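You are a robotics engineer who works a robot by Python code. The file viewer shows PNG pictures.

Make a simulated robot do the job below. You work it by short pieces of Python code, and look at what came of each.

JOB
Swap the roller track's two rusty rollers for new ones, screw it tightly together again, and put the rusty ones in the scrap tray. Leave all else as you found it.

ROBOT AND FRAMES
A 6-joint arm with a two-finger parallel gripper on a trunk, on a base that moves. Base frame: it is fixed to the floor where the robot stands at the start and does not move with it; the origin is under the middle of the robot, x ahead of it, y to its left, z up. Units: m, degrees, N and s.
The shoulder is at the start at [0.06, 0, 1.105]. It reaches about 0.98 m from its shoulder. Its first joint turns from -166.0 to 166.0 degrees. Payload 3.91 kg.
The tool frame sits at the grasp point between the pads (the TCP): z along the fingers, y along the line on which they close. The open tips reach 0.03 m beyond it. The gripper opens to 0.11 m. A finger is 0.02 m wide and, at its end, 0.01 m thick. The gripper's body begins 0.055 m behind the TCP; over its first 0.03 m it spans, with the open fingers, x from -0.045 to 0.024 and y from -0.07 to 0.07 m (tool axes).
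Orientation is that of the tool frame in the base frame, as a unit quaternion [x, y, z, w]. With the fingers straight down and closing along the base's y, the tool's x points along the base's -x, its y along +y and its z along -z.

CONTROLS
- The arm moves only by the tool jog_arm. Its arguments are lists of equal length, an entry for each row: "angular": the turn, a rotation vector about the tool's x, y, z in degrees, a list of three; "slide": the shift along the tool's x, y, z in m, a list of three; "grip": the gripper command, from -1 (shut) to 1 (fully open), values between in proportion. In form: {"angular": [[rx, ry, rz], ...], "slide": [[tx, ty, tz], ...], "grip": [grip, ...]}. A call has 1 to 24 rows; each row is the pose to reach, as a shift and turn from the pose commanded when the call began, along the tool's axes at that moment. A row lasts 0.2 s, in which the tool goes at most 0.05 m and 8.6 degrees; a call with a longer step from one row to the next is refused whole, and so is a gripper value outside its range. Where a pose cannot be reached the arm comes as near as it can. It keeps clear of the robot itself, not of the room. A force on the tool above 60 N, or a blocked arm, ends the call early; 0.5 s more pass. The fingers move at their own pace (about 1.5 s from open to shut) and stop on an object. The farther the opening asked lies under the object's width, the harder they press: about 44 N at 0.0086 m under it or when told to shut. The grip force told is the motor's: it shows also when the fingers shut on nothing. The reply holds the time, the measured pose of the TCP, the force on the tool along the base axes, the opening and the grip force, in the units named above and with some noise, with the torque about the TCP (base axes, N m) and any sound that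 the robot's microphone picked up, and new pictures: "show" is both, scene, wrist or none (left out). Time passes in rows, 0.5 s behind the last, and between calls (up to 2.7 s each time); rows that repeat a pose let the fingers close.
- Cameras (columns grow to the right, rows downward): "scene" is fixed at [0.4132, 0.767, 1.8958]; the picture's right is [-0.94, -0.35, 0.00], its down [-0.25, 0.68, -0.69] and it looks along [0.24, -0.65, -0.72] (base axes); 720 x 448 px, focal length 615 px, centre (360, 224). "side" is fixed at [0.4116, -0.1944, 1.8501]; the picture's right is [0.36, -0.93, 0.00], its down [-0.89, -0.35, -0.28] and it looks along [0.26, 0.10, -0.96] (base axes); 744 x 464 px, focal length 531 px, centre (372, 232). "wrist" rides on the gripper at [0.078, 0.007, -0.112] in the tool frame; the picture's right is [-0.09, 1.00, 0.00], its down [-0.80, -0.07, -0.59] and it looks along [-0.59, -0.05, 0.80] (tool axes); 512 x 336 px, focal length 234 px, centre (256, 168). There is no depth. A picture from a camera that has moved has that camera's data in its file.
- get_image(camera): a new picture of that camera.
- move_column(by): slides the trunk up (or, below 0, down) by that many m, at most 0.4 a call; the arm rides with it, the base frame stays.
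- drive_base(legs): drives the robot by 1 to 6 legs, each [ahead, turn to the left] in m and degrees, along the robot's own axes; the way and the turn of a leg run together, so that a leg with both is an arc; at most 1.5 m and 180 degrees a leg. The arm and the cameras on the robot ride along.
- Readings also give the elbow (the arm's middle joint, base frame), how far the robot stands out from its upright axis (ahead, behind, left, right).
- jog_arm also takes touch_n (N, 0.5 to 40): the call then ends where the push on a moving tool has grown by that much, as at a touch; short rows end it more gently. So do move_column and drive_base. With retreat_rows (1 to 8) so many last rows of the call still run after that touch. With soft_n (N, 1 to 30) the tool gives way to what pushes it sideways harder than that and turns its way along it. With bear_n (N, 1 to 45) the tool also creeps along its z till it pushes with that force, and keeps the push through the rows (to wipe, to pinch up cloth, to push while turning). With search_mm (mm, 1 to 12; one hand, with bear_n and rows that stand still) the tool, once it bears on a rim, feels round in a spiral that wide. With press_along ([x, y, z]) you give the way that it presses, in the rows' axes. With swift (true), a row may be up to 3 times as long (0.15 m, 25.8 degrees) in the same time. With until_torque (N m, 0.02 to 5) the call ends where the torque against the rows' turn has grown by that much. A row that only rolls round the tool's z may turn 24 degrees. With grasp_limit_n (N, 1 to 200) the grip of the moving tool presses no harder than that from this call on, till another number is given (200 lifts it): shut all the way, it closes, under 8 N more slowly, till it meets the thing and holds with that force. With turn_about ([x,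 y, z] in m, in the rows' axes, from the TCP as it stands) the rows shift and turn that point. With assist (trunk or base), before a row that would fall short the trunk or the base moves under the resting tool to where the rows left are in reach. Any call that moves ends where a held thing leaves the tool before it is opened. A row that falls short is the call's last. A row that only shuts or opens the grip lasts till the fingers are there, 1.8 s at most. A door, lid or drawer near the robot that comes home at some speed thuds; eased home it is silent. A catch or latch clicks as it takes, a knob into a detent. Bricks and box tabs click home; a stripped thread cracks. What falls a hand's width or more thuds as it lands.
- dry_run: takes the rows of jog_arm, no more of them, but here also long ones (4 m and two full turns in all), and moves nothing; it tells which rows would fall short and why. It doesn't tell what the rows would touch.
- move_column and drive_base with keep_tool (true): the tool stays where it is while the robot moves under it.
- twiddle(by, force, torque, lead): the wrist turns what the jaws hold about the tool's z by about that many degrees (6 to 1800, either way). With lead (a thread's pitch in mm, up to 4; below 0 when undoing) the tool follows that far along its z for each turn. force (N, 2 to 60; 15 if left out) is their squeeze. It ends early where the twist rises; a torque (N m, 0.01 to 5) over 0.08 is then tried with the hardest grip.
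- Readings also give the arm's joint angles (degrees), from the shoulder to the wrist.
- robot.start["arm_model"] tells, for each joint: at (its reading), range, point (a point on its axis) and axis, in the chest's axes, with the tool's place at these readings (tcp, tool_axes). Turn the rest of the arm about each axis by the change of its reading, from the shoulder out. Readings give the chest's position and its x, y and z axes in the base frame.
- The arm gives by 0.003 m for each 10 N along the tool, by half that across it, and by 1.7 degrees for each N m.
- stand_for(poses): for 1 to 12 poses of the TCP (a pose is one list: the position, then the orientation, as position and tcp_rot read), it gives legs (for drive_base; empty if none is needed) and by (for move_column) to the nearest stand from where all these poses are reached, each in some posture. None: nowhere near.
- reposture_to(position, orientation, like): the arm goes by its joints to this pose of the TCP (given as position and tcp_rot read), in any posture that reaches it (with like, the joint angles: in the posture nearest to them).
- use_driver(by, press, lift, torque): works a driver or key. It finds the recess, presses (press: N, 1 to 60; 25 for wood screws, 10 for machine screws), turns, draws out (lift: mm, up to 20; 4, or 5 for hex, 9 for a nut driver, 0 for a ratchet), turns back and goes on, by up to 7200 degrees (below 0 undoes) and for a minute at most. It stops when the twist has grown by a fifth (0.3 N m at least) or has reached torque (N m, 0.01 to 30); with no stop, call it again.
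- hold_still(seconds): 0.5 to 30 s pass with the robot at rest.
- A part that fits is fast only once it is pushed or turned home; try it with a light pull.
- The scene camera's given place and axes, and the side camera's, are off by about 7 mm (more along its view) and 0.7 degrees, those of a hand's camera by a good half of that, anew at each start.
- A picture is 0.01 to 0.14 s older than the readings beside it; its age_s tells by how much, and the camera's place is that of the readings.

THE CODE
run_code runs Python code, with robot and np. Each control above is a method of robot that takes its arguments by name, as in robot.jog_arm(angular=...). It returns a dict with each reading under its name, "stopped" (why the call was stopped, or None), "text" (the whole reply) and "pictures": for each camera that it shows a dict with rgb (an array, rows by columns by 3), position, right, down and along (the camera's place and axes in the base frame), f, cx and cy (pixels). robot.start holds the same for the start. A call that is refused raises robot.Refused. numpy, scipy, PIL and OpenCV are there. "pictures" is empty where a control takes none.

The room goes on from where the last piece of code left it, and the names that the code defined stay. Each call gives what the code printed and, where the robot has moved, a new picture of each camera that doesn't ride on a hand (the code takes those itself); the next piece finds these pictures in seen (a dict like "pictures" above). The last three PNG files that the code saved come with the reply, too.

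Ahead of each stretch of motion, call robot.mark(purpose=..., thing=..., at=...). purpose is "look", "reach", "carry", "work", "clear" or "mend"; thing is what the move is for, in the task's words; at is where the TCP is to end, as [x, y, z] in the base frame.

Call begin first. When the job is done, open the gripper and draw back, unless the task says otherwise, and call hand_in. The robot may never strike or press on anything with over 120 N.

Request:
begin()

```text
The code runs in /workdir/runs/start0.
time: 0.0
position: [0.2967, -0.3704, 1.0478]
tcp_rot: [0.0, 1.0, 0.0, 0.0]
ft_force: [-0.4, -0.5, -0.5]
moment: [-0.03, -0.03, -0.04]
finger_gap: 0.11
gripper_force: 0.1
joint angles: [57.4, 15.7, 0.0, 117.8, 0.0, 46.5, -57.4]
elbow: [0.1373, -0.122, 1.4827]
trunk travel left (down, up): [-0.53, 0.08]
robot x, y, heading: [0.0017, -0.0076, 0.0]
stands out: [0.353, 0.26, 0.263, 0.44]
chest position: [-0.0003, 0.0001, 1.1047]
chest axes: [[1.0, 0.0, 0.0], [0.0, 1.0, 0.0], [0.0, 0.0, 1.0]]
at 0 s; pictures: scene, side
```

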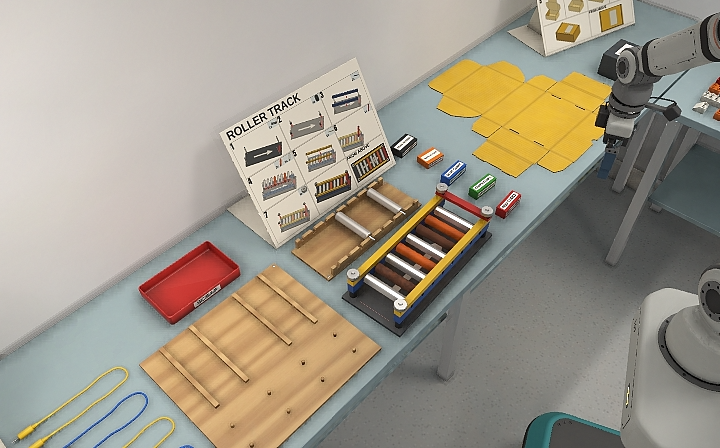

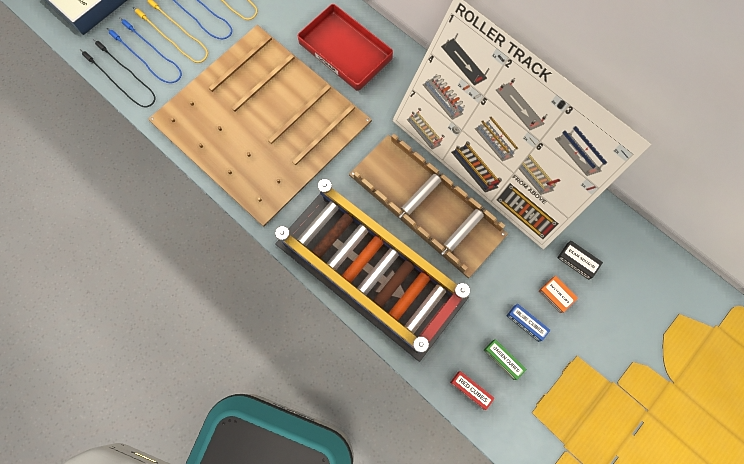

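```python
from PIL import Image
import numpy as np, cv2
print(robot.start.keys())
for k,v in robot.start.items():
    if k not in('pictures','text'): print(k,v)
P=robot.start['pictures']
for k in P: print(k,{a:b for a,b in P[k].items() if a!='rgb'})
def crop(p,box,s,name):
    im=Image.fromarray(p['rgb'] if isinstance(p,dict) else p).crop(box)
    im=im.resize((im.width*s,im.height*s),Image.LANCZOS); im.save(name)
crop(P['scene'],(210,50,410,250),6,'a.png')
crop(P['side'],(390,0,660,250),5,'b.png')
crop(P['side'],(260,120,520,370),5,'c.png')
```

```text
dict_keys(['stopped', 'text', 'time', 'position', 'tcp_rot', 'ft_force', 'moment', 'finger_gap', 'gripper_force', 'joint angles', 'elbow', 'trunk travel left (down, up)', 'robot x, y, heading', 'stands out', 'chest position', 'chest axes', 'pictures', 'arm_model'])
stopped None
time 0.0
position [0.2967, -0.3704, 1.0478]
tcp_rot [0.0, 1.0, 0.0, 0.0]
ft_force [-0.4, -0.5, -0.5]
moment [-0.03, -0.03, -0.04]
finger_gap 0.11
gripper_force 0.1
joint angles [57.4, 15.7, 0.0, 117.8, 0.0, 46.5, -57.4]
elbow [0.1373, -0.122, 1.4827]
trunk travel left (down, up) [-0.53, 0.08]
robot x, y, heading [0.0017, -0.0076, 0.0]
stands out [0.353, 0.26, 0.263, 0.44]
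chest position [-0.0003, 0.0001, 1.1047]
chest axes [[1.0, 0.0, 0.0], [0.0, 1.0, 0.0], [0.0, 0.0, 1.0]]
arm_model {'at': [57.43, 15.72, 0.0, 117.78, 0.0, 46.5, -57.43], 'range': [[-164.0, 164.0], [-84.0, 118.0], [0.0, 0.0], [2.0, 147.0], [-164.0, 164.0], [-115.0, 115.0], [-172.0, 172.0]], 'point': [[0.06, 0.0, -0.1598], [0.06, 0.0, 0.0002], [0.0775, -0.0274, 0.1157], [0.1379, -0.122, 0.375], [0.1981, -0.2163, 0.3209], [0.2963, -0.3701, 0.1477], [0.2963, -0.3701, 0.0777]], 'axis': [[0.0, 0.0, -1.0], [0.8428, 0.5383, 0.0], [0.0, 0.0, 0.0], [0.8428, 0.5383, 0.0], [0.3905, -0.6113, -0.6883], [0.8427, 0.5383, 0.0], [0.0, -0.0001, -1.0]], 'slides': [False, False, False, False, False, False, False], 'tcp': [0.2963, -0.3701, -0.0573], 'tool_axes': [[-1.0, 0.0, 0.0], [0.0, 1.0, -0.0001], [0.0, -0.0001, -1.0]]}
scene {'position': array([0.4132, 0.767 , 1.8958]), 'right': array([-0.9361, -0.3518,  0.    ]), 'down': array([-0.2537,  0.675 , -0.6929]), 'along': array([ 0.2438, -0.6486, -0.721 ]), 'f': 615.4, 'cx': 360.0, 'cy': 224.0, 'age_s': 0.04}
wrist {'position': array([ 0.2202, -0.3626,  1.1587]), 'right': array([8.850e-02, 9.961e-01, 1.000e-04]), 'down': array([ 0.8016, -0.0713,  0.5936]), 'along': array([ 0.5912, -0.0524, -0.8047]), 'f': 233.5, 'cx': 256.0, 'cy': 168.0, 'age_s': 0.033}
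side {'position': array([ 0.4116, -0.1944,  1.8501]), 'right': array([ 0.3614, -0.9324,  0.    ]), 'down': array([-0.894 , -0.3465, -0.284 ]), 'along': array([ 0.2648,  0.1026, -0.9588]), 'f': 531.0, 'cx': 372.0, 'cy': 232.0, 'age_s': 0.056}
at 0 s; pictures: a.png, b.png, c.png
```

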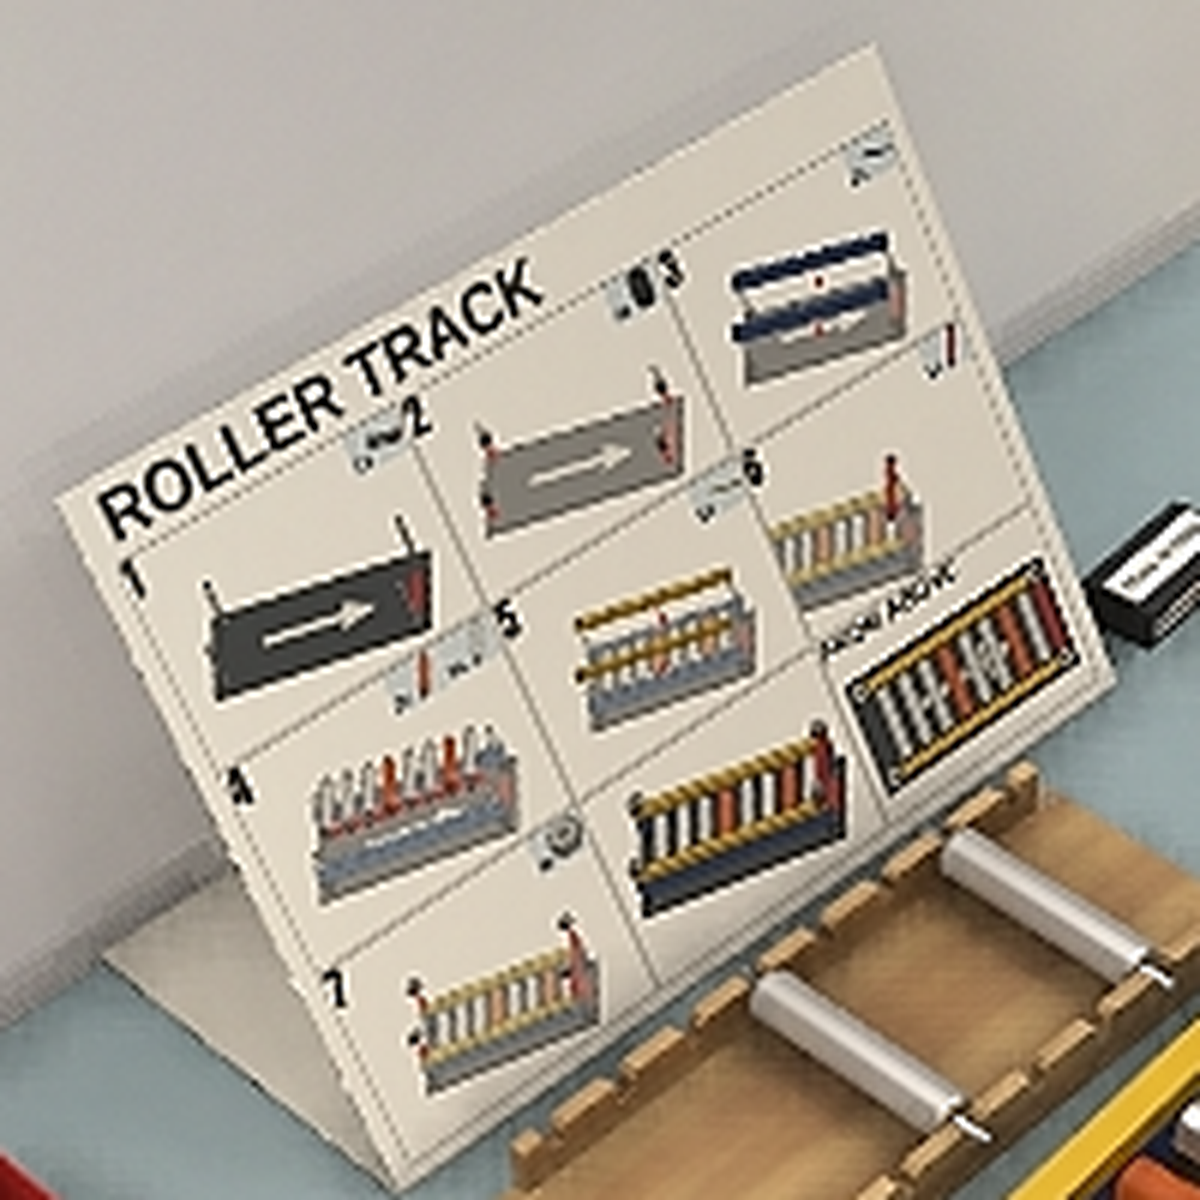

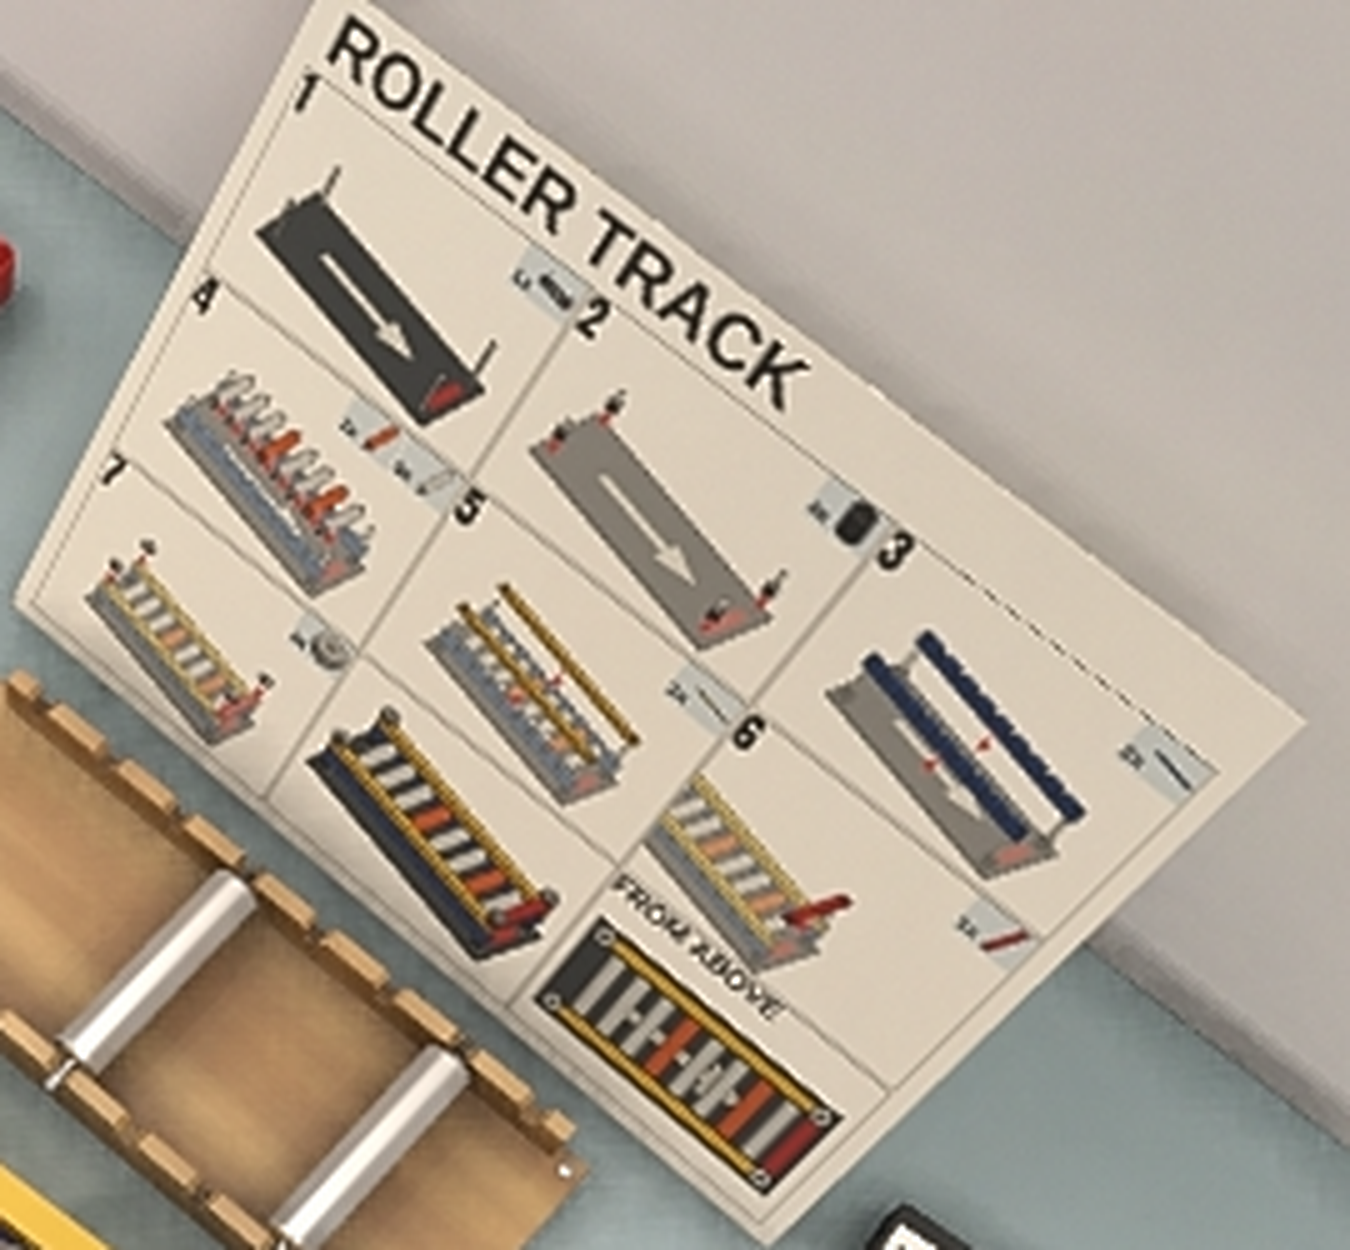

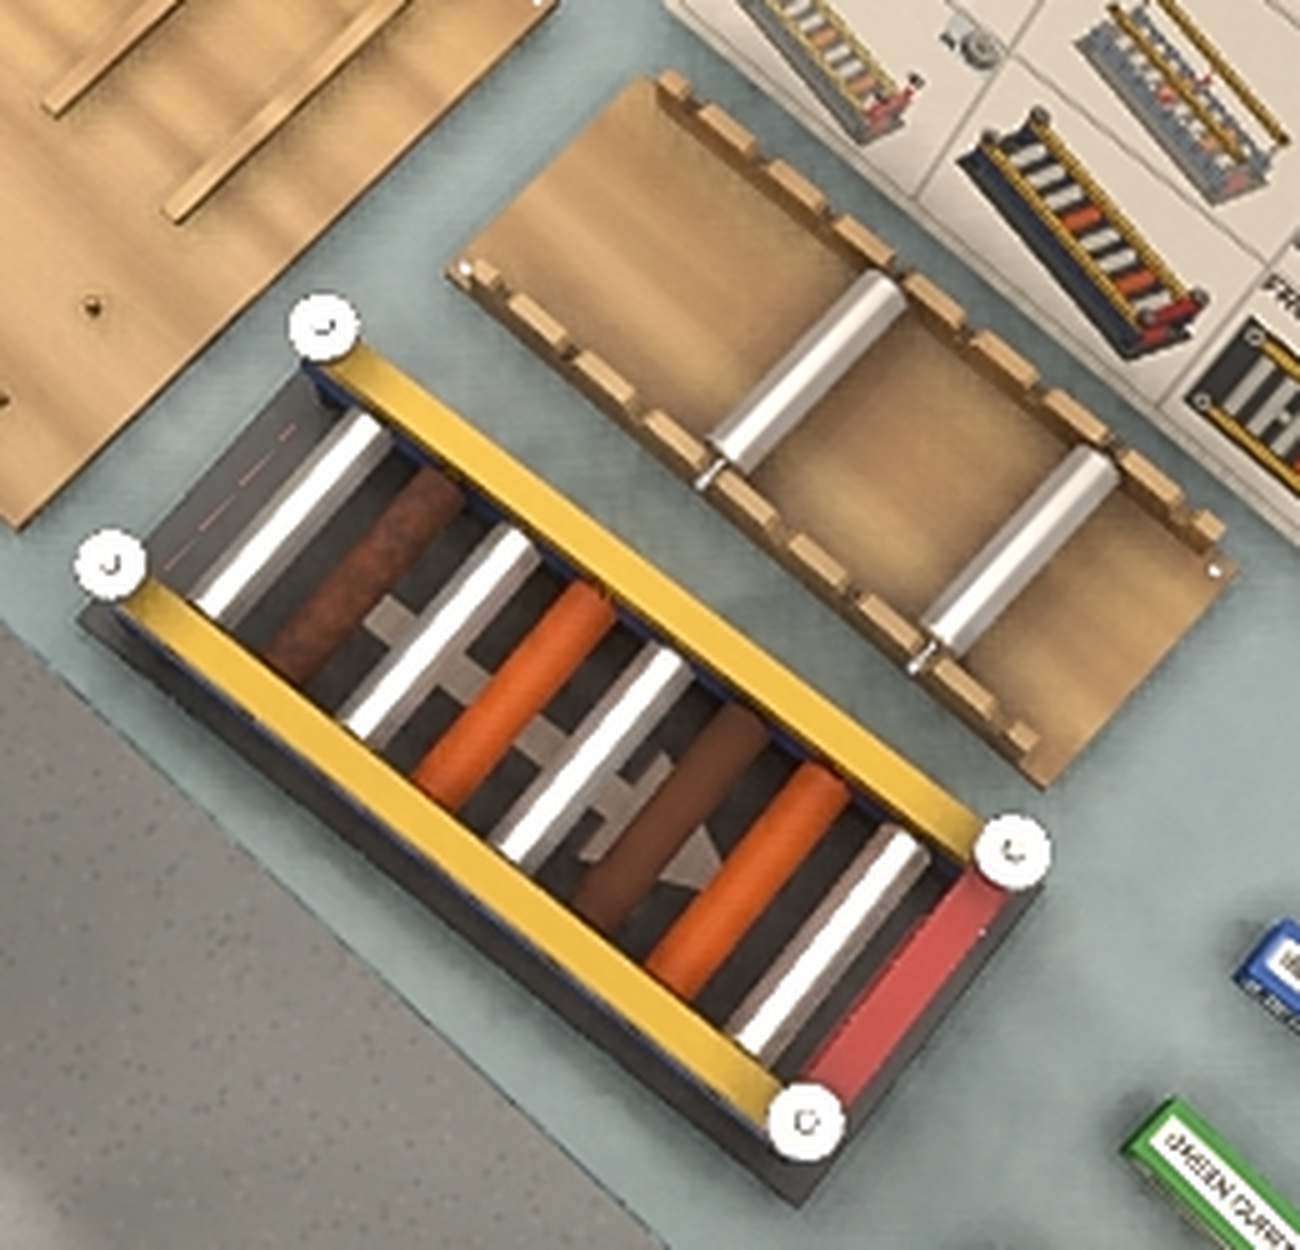

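```python
def avg(cam,n=6):
    ps=[]
    for i in range(n):
        r=robot.get_image(camera=cam)
        ps.append(r['pictures'][cam] if 'pictures' in r else r)
    p=dict(ps[0]); p['rgb']=np.mean([q['rgb'].astype(float) for q in ps],0).round().astype(np.uint8)
    return p
S0=avg('scene'); D0=avg('side'); W0=avg('wrist',2)
crop(S0,(330,165,510,345),7,'a.png')
crop(S0,(120,230,400,448),5,'b.png')
crop(D0,(140,0,410,240),5,'c.png')
```

```text
at 0 s; pictures: a.png, b.png, c.png
```

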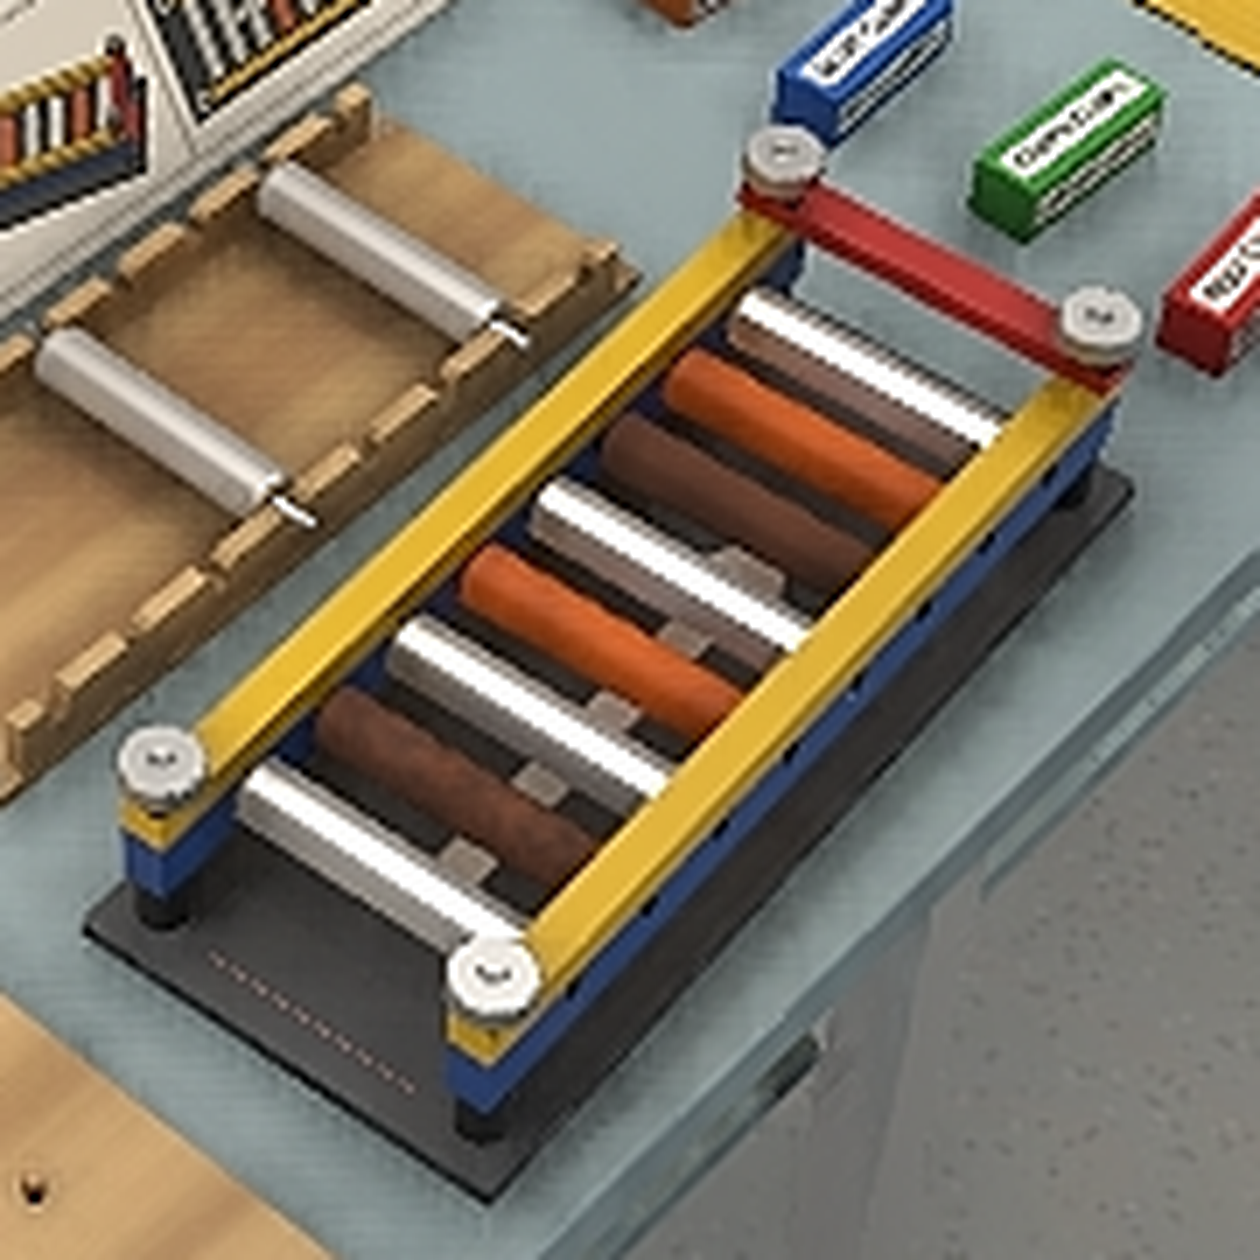

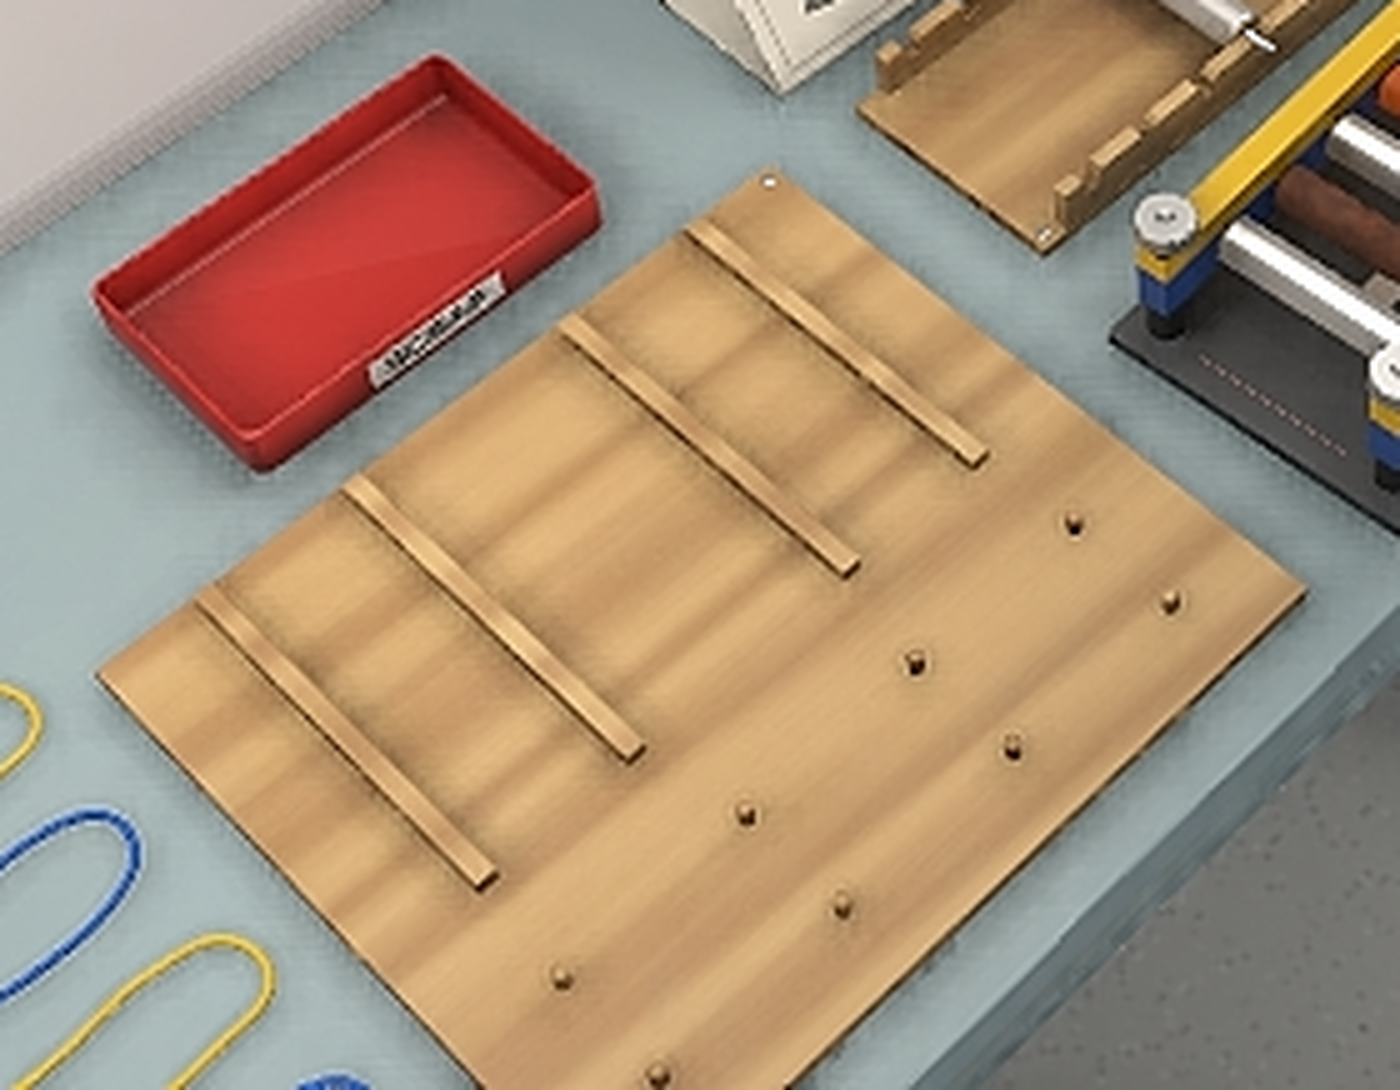

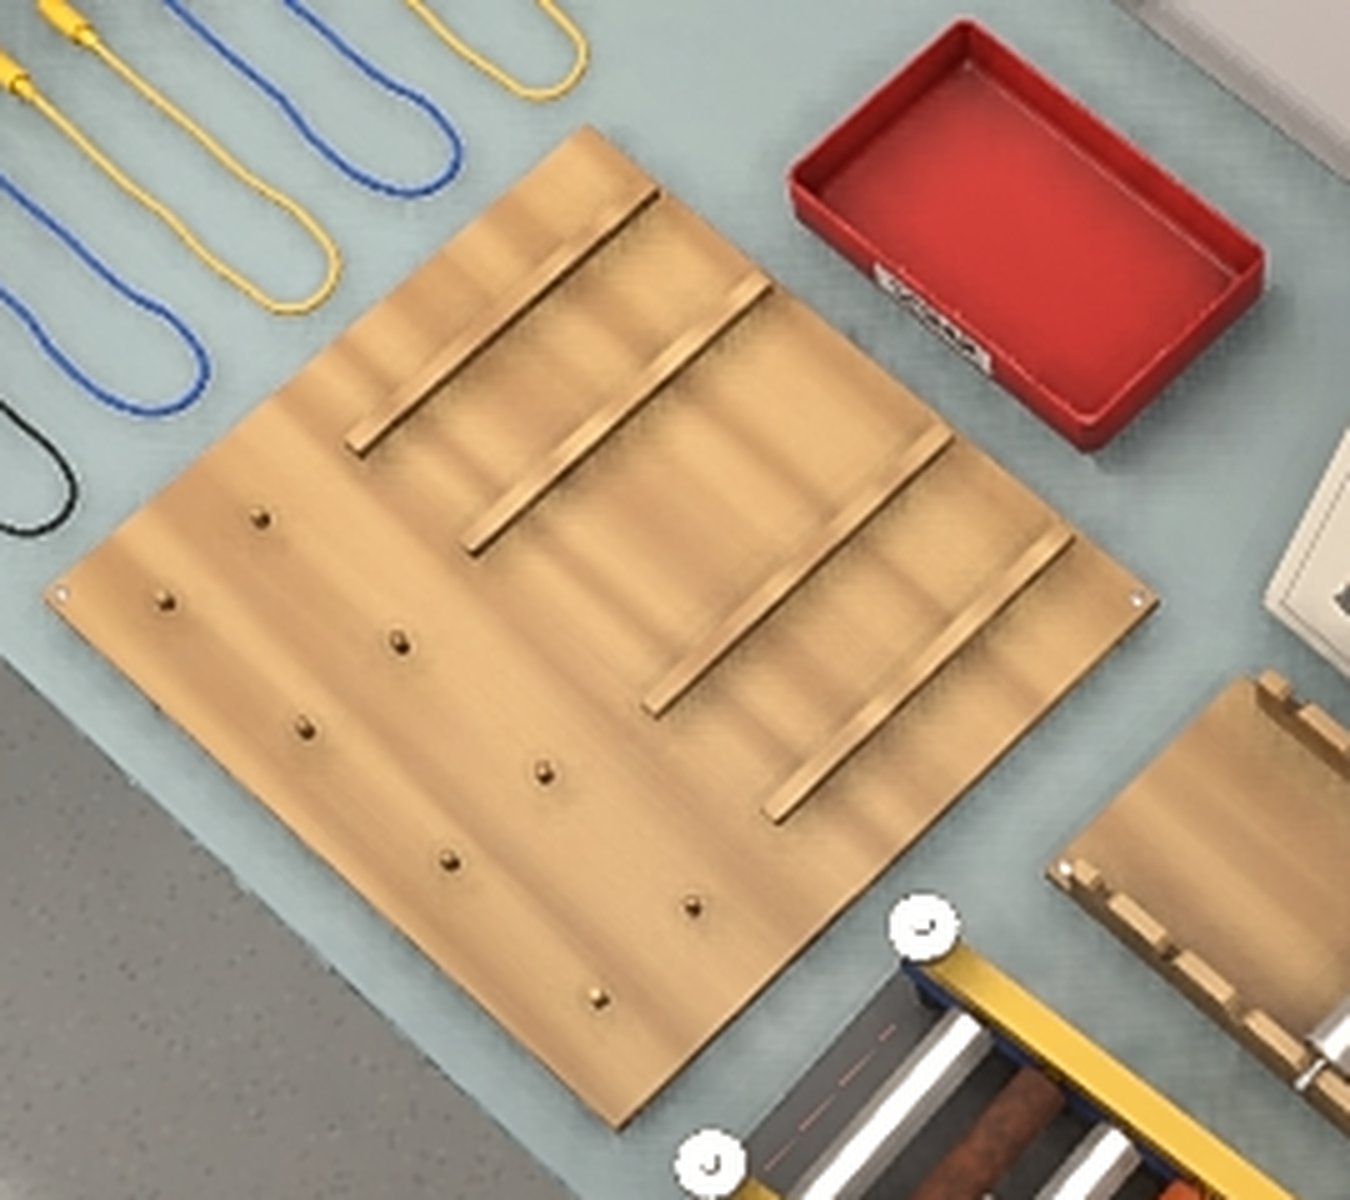

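```python
def ray(p,u,v):
    d=np.array(p['along'])+np.array(p['right'])*(u-p['cx'])/p['f']+np.array(p['down'])*(v-p['cy'])/p['f']
    return np.array(p['position'],float),d/np.linalg.norm(d)
def tri(*obs):
    A=np.zeros((3,3));b=np.zeros(3);R_=[]
    for p,u,v in obs:
        o,d=ray(p,u,v);M=np.eye(3)-np.outer(d,d);A+=M;b+=M@o;R_.append((o,M))
    x=np.linalg.solve(A,b);return x,[round(float(np.linalg.norm(M@(x-o)))*1000,1) for o,M in R_]
def onz(p,u,v,z):
    o,d=ray(p,u,v);return o+d*(z-o[2])/d[2]
def proj(p,X):
    q=np.array(X)-p['position'];z=q@p['along']
    return np.array([p['cx']+p['f']*(q@p['right'])/z,p['cy']+p['f']*(q@p['down'])/z]).T
np.set_printoptions(precision=4,suppress=True)
sa=lambda x,y:(330+x/7,165+y/7); sb=lambda x,y:(120+x/5,230+y/5)
dc=lambda x,y:(260+x/5,120+y/5); db=lambda x,y:(140+x/5,y/5)
pts={'nutFL':(sa(161,760),dc(324,326)),'nutNL':(sa(493,973),dc(110,564)),'nutFR':(sa(784,152),dc(1014,850)),'nutNR':(sa(1100,316),dc(806,1121)),
'baseNL':(sa(486,1195),dc(78,620)),'baseNR':(sa(1133,486),dc(797,1205)),
'bscrew':(sb(769,182),db(1136,599)),'rscrew':(sb(1045,235),db(1065,869)),
'bcornNR':(sb(1307,588),db(620,1128)),'bcornFL':(sb(97,676),db(585,124)),
'p1':(sb(1171,598),db(598,997)),'p2':(sb(1074,520),db(693,906)),'p3':(sb(1012,744),db(449,860)),'p4':(sb(916,659),db(544,772)),
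'p5':(sb(842,903),db(306,727)),'p6':(sb(746,811),db(400,641)),'p7':(sb(658,1073),db(166,600)),'p8':(sb(562,975),db(261,517)),
'bat1n':(sb(975,457),db(775,812)),'bat2n':(sb(846,566),db(653,706)),'bat3n':(sb(632,750),db(470,546)),'bat4n':(sb(485,877),db(355,443)),
'bat1f':(sb(697,228),db(1064,535)),'bat2f':(sb(568,321),db(944,430)),'bat3f':(sb(355,483),db(764,283)),'bat4f':(sb(207,596),db(652,189)),
'trayNR':(sb(598,188),db(1090,422)),'trayFR':(sb(437,56),db(1265,257)),'trayFL':(sb(94,295),db(963,20)),'trayNL':(sb(252,440),db(790,180)),
'ax1':(sa(314,522),dc(703,484)),'ax2':(sa(527,343),dc(915,667))}
T={}
for k,(a,b) in pts.items():
    x,e=tri((S0,*a),(D0,*b));T[k]=x;print(k,x,e)
Image.fromarray(W0['rgb']).resize((1024,672)).save('a.png')
```

```text
nutFL [0.7155 0.0212 0.9167] [7.1, 7.1]
nutNL [0.6013 0.0591 0.9144] [7.3, 7.3]
nutFR [ 0.6141 -0.2818  0.9312] [9.8, 9.8]
nutNR [ 0.5005 -0.2457  0.9272] [10.2, 10.2]
baseNL [0.592  0.0818 0.8397] [6.9, 6.9]
baseNR [ 0.4795 -0.2576  0.8433] [10.3, 10.3]
bscrew [0.9074 0.0108 0.8473] [6.1, 6.1]
rscrew [ 0.7831 -0.0061  0.8448] [7.2, 7.2]
bcornNR [0.6181 0.1195 0.8374] [7.5, 7.5]
bcornFL [1.0415 0.3264 0.8438] [4.6, 4.6]
p1 [0.6644 0.148  0.8458] [6.5, 6.5]
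p2 [0.7138 0.128  0.8467] [6.3, 6.3]
p3 [0.6974 0.2295 0.8454] [5.7, 5.7]
p4 [0.7464 0.2092 0.8469] [5.7, 5.7]
p5 [0.7304 0.311  0.8441] [5.5, 5.5]
p6 [0.7793 0.2908 0.8462] [5.4, 5.4]
p7 [0.7628 0.3923 0.8438] [4.6, 4.6]
p8 [0.8121 0.3721 0.8447] [4.6, 4.6]
bat1n [0.7637 0.1136 0.8465] [6.4, 6.4]
bat2n [0.7902 0.1799 0.8463] [5.6, 5.6]
bat3n [0.831  0.2829 0.8457] [4.9, 4.9]
bat4n [0.8569 0.3491 0.8472] [5.2, 5.2]
bat1f [0.9225 0.049  0.852 ] [5.6, 5.6]
bat2f [0.9498 0.1147 0.8536] [5.5, 5.5]
bat3f [0.9915 0.2165 0.8503] [4.5, 4.5]
bat4f [1.0189 0.2825 0.8483] [4.4, 4.4]
trayNR [0.9664 0.0545 0.8679] [6.5, 6.5]
trayFR [1.0681 0.0137 0.8707] [4.9, 4.9]
trayFL [1.136  0.1812 0.8671] [4.8, 4.8]
trayNL [1.034  0.2205 0.8649] [4.8, 4.8]
ax1 [ 0.723  -0.1297  0.8644] [9.4, 9.4]
ax2 [ 0.6828 -0.2305  0.8659] [9.5, 9.5]
at 0 s; pictures: a.png
```

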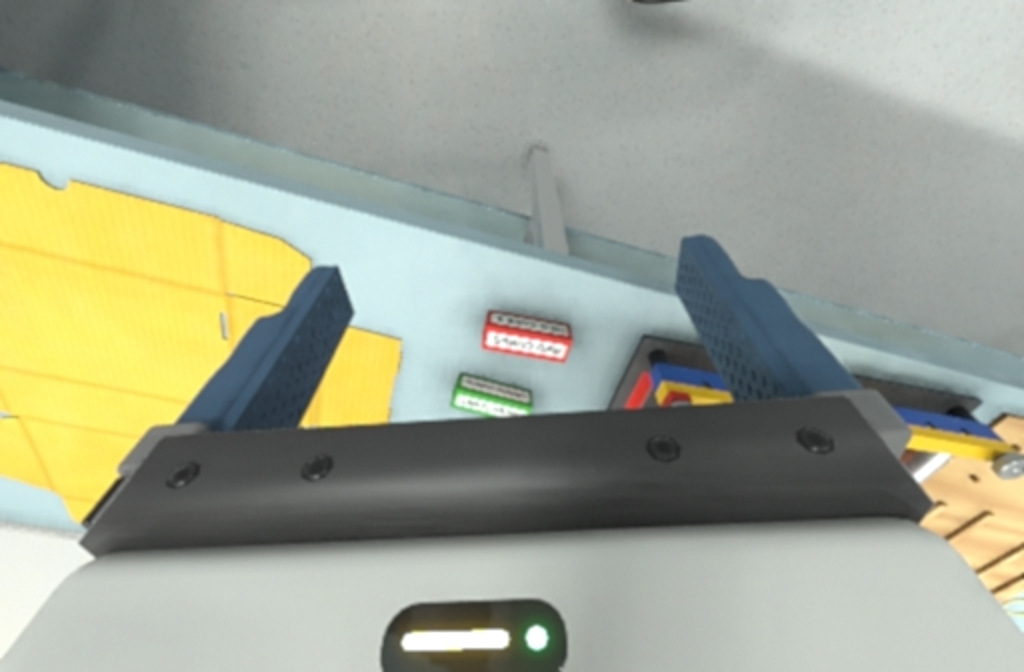

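```python
crop(S0,(400,0,720,448),3,'a.png')
crop(D0,(0,200,500,464),3,'b.png')
print('leg foot',onz(S0,444,378,0), 'leg2',onz(S0,610,264,0))
for uv in [(0,85),(150,222),(300,358),(410,460)]: print('edge',onz(D0,*uv,0.835))
print('base',[onz(D0,*uv,0.25) for uv in [(215,405),(240,395),(340,432),(352,455),(188,463)]])
print('base',[onz(S0,*uv,0.25) for uv in [(525,440),(535,418),(560,412),(610,428)]])
from scipy.spatial.transform import Rotation as Rot
def Rdown(yaw):  # tool down, tool -x pointing along heading yaw
    return Rot.from_euler('z',yaw,degrees=True)*Rot.from_quat([0,1,0,0])
def pose(p,R): return [float(x) for x in list(p)+list(R.as_quat())]
poses=[pose([0.5,-0.246,0.93],Rdown(-19)),pose([0.6,0.06,0.92],Rdown(-19)),pose([0.614,-0.282,0.93],Rdown(-19)),pose([0.94,0.18,0.87],Rdown(71)),pose([1.04,0.12,0.88],Rdown(71)),pose([0.73,-0.25,0.88],Rdown(-19))]
print(robot.stand_for(poses=poses))
```

```text
leg foot [ 0.5246 -0.3515  0.    ] leg2 [ 0.0346 -1.0833 -0.    ]
edge [0.7104 0.7879 0.835 ]
edge [0.5506 0.3368 0.835 ]
edge [ 0.4152 -0.0492  0.835 ]
edge [ 0.3241 -0.3004  0.835 ]
base [array([0.2087, 0.2095, 0.25  ]), array([0.2594, 0.1544, 0.25  ]), array([ 0.2709, -0.1519,  0.25  ]), array([ 0.2272, -0.206 ,  0.25  ]), array([0.043 , 0.2121, 0.25  ])]
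base [array([ 0.2489, -0.0967,  0.25  ]), array([ 0.2339, -0.1718,  0.25  ]), array([ 0.1698, -0.2154,  0.25  ]), array([ 0.0313, -0.2159,  0.25  ])]
{'stopped': None, 'text': 'legs: [[0.0, 31.0], [0.4373, 0.0], [0.0, -31.0]]\nby: -0.2', 'legs': [[0.0, 31.0], [0.4373, 0.0], [0.0, -31.0]], 'by': -0.2, 'pictures': {}}
at 0 s; pictures: scene, side, a.png, b.png
```

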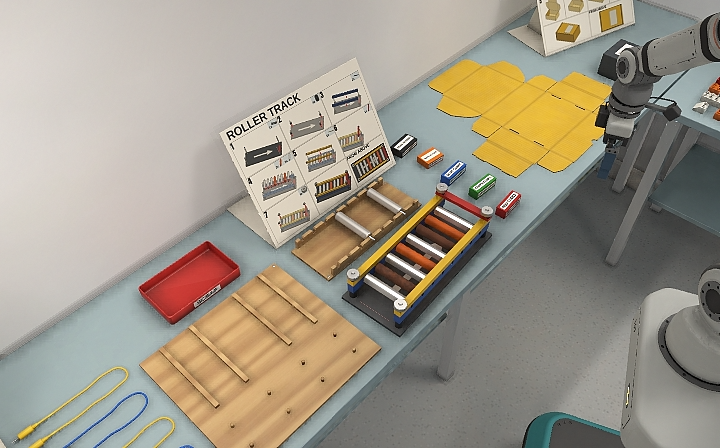

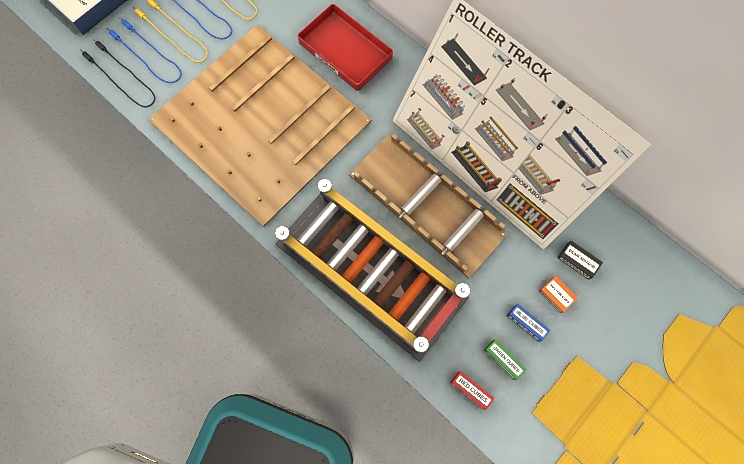

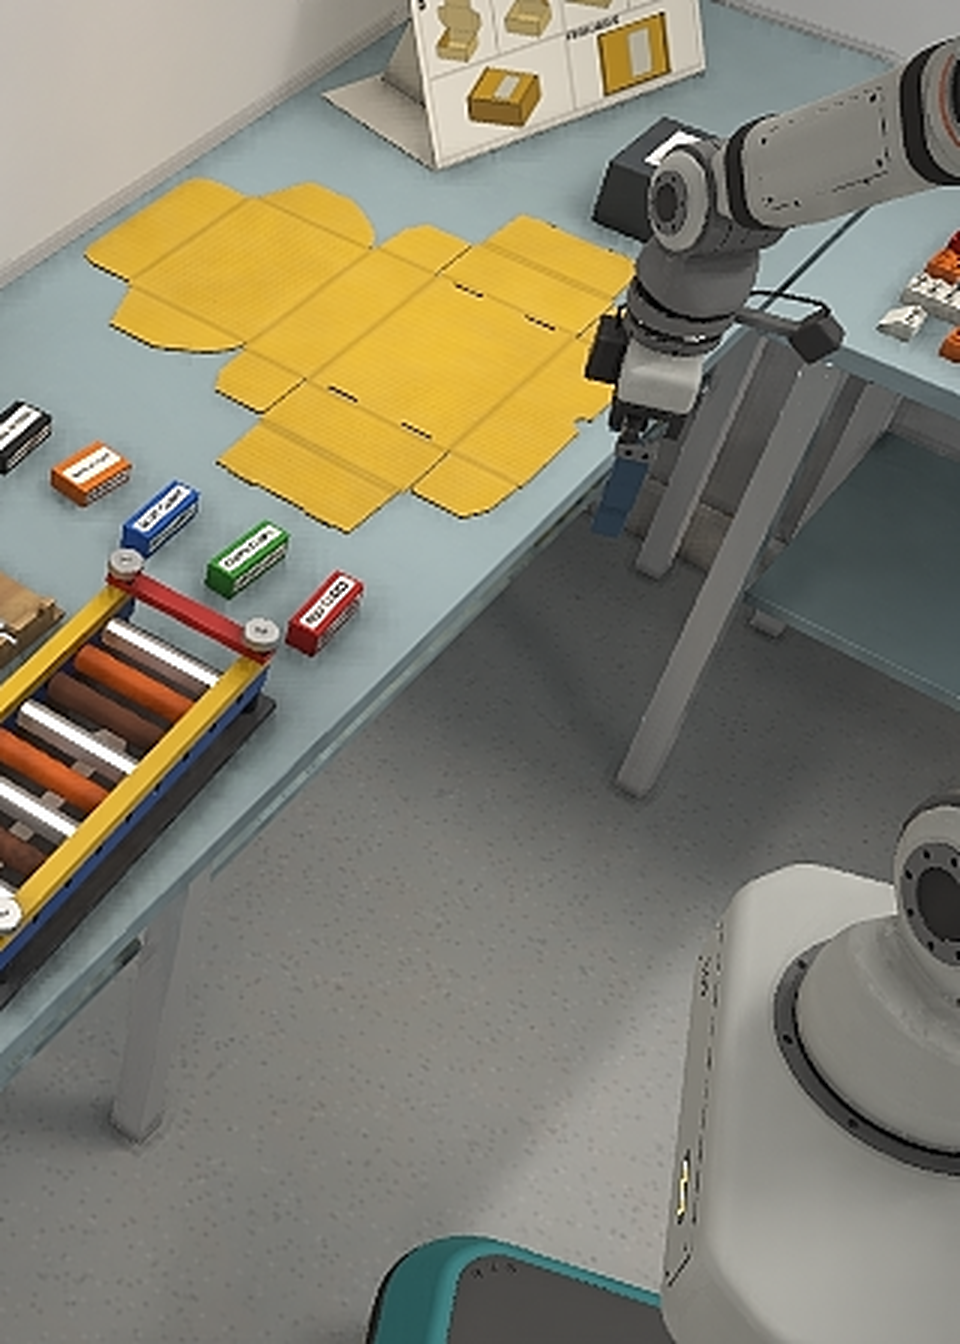

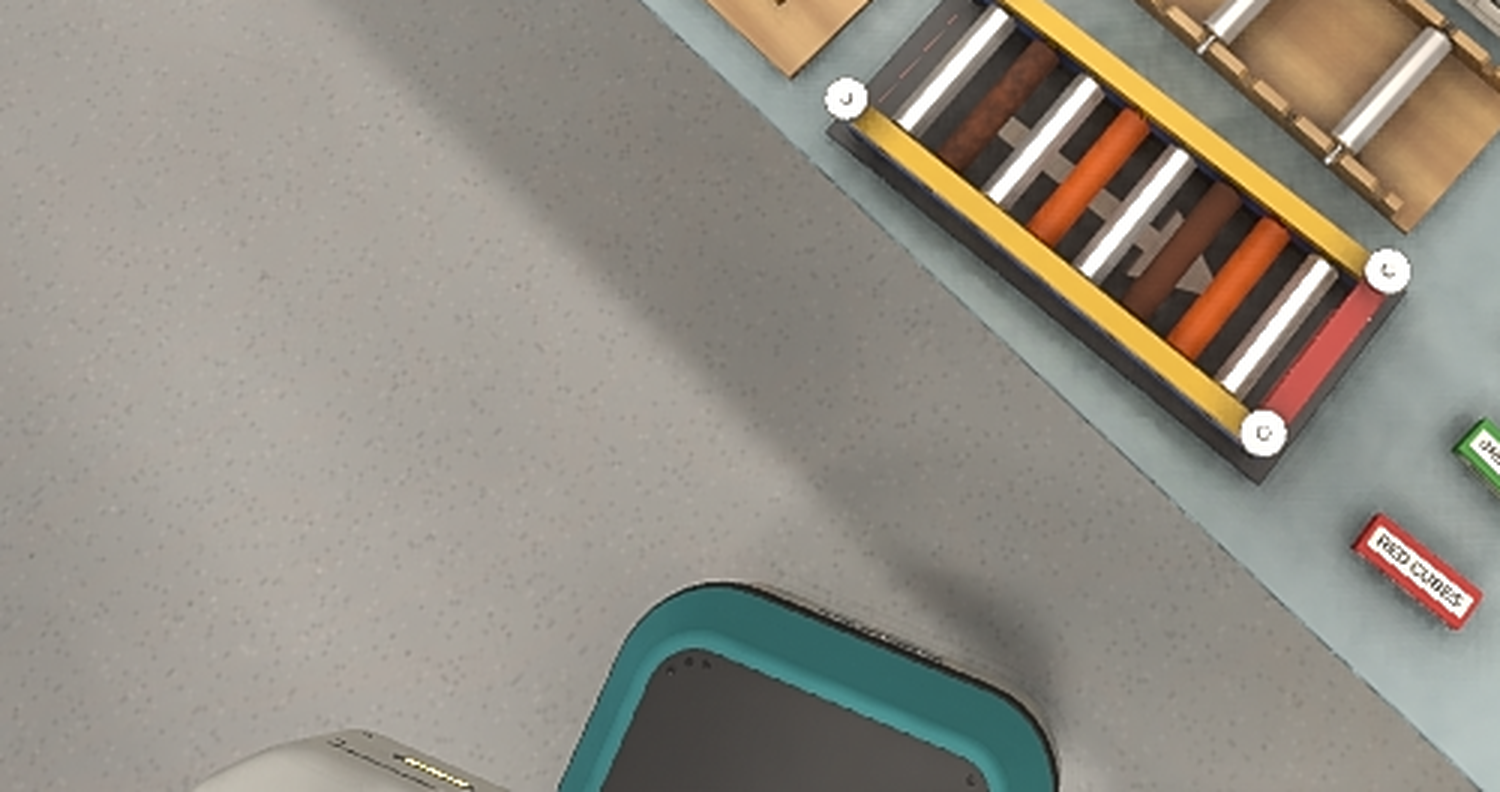

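```python
r=robot.get_image(camera='wrist'); print(r.keys()); print(r['text'])
robot.mark(purpose='reach',thing='thumb nut of the roller track',at=[0.71,-0.01,1.048])
r=robot.drive_base(legs=[[0.27,39.0]]); print(r['text'])
W1=avg('wrist',3)
Image.fromarray(W1['rgb']).resize((1536,1008),Image.LANCZOS).save('a.png')
print({a:b for a,b in W1.items() if a!='rgb'})
```

```text
dict_keys(['stopped', 'text', 'taken', 'pictures'])
taken
time: 2.7
position: [0.7281, -0.0221, 1.0471]
tcp_rot: [-0.336, 0.942, 0.0, 0.001]
ft_force: [-0.1, 0.7, 0.1]
moment: [0.0, -0.02, 0.01]
finger_gap: 0.11
gripper_force: 0.1
joint angles: [57.4, 15.7, 0.0, 117.8, 0.0, 46.5, -57.4]
elbow: [0.4494, 0.0693, 1.4824]
trunk travel left (down, up): [-0.53, 0.08]
robot x, y, heading: [0.2642, 0.0751, 39.1]
stands out: [0.353, 0.26, 0.263, 0.439]
chest position: [0.2653, 0.0761, 1.1051]
chest axes: [[0.7742, 0.6329, 0.0], [-0.6329, 0.7742, -0.0003], [-0.0002, 0.0002, 1.0]]
{'position': array([ 0.6622, -0.0672,  1.1596]), 'right': array([-0.5624,  0.8268, -0.0003]), 'down': array([0.6649, 0.4526, 0.5942]), 'along': array([ 0.4914,  0.334 , -0.8044]), 'f': 233.5, 'cx': 256.0, 'cy': 168.0, 'age_s': 0.027}
at 3 s; pictures: scene, side, a.png
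```

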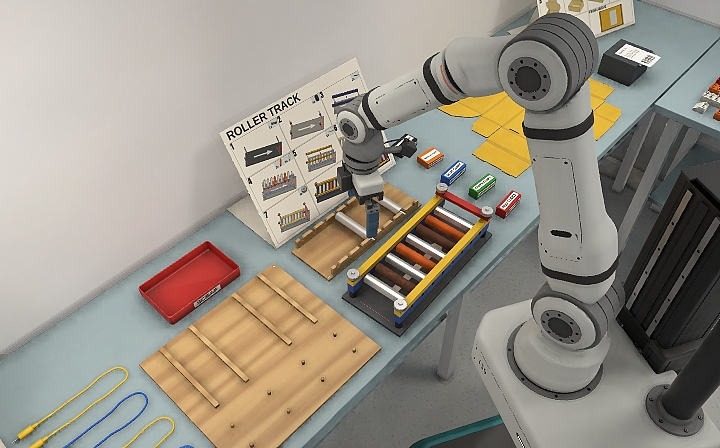

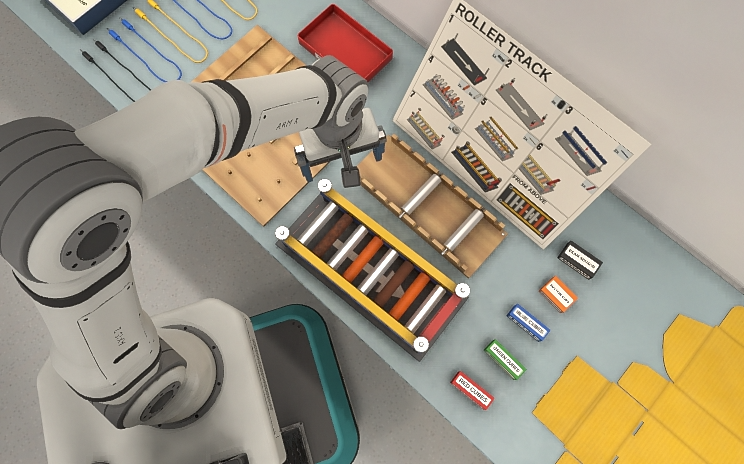

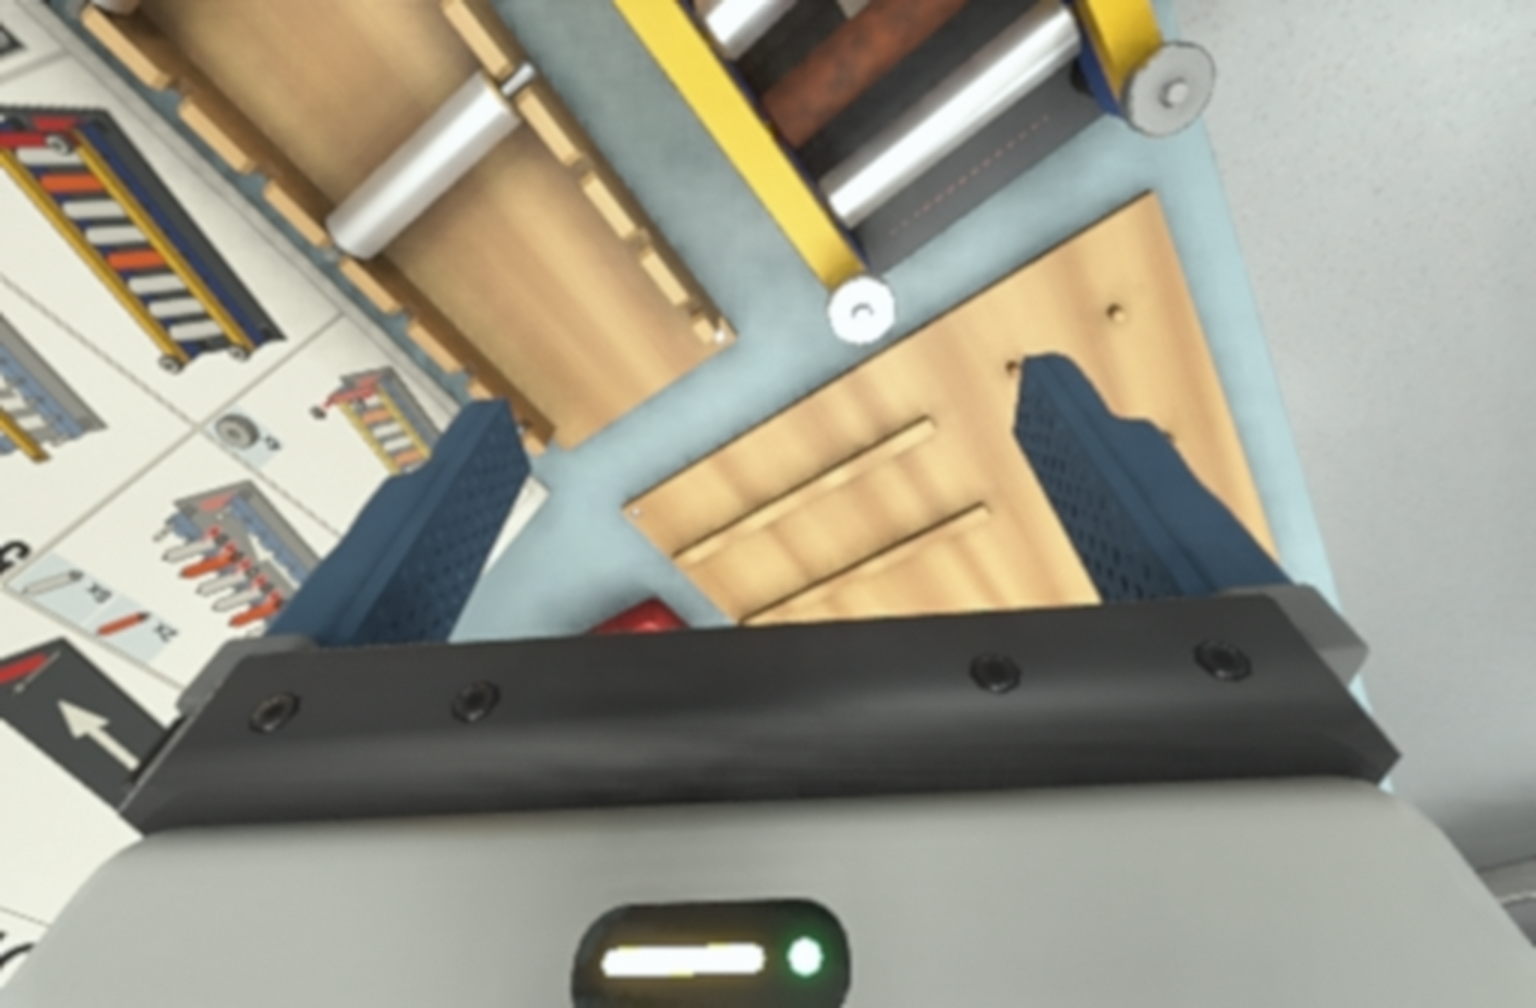

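```python
for i in range(5):
    p=robot.get_image(camera='wrist')['pictures']['wrist']; print(p['position'],p['right'],p['along'],p['age_s'])
print(repr(p['position'].tolist()))
S1=avg('scene'); D1=avg('side')
crop(W1,(250,0,430,150),8,'a.png')
crop(S1,(330,130,430,260),9,'b.png')
crop(D1,(280,100,400,210),9,'c.png')
```

```text
[ 0.6622 -0.0672  1.1596] [-0.5624  0.8268 -0.0003] [ 0.4914  0.334  -0.8044] 0.027
[ 0.6622 -0.0672  1.1596] [-0.5624  0.8268 -0.0003] [ 0.4914  0.334  -0.8044] 0.027
[ 0.6622 -0.0672  1.1596] [-0.5624  0.8268 -0.0003] [ 0.4914  0.334  -0.8044] 0.027
[ 0.6622 -0.0672  1.1596] [-0.5624  0.8268 -0.0003] [ 0.4914  0.334  -0.8044] 0.027
[ 0.6622 -0.0672  1.1596] [-0.5624  0.8268 -0.0003] [ 0.4914  0.334  -0.8044] 0.027
[0.6622, -0.0672, 1.1596]
at 3 s; pictures: a.png, b.png, c.png
```

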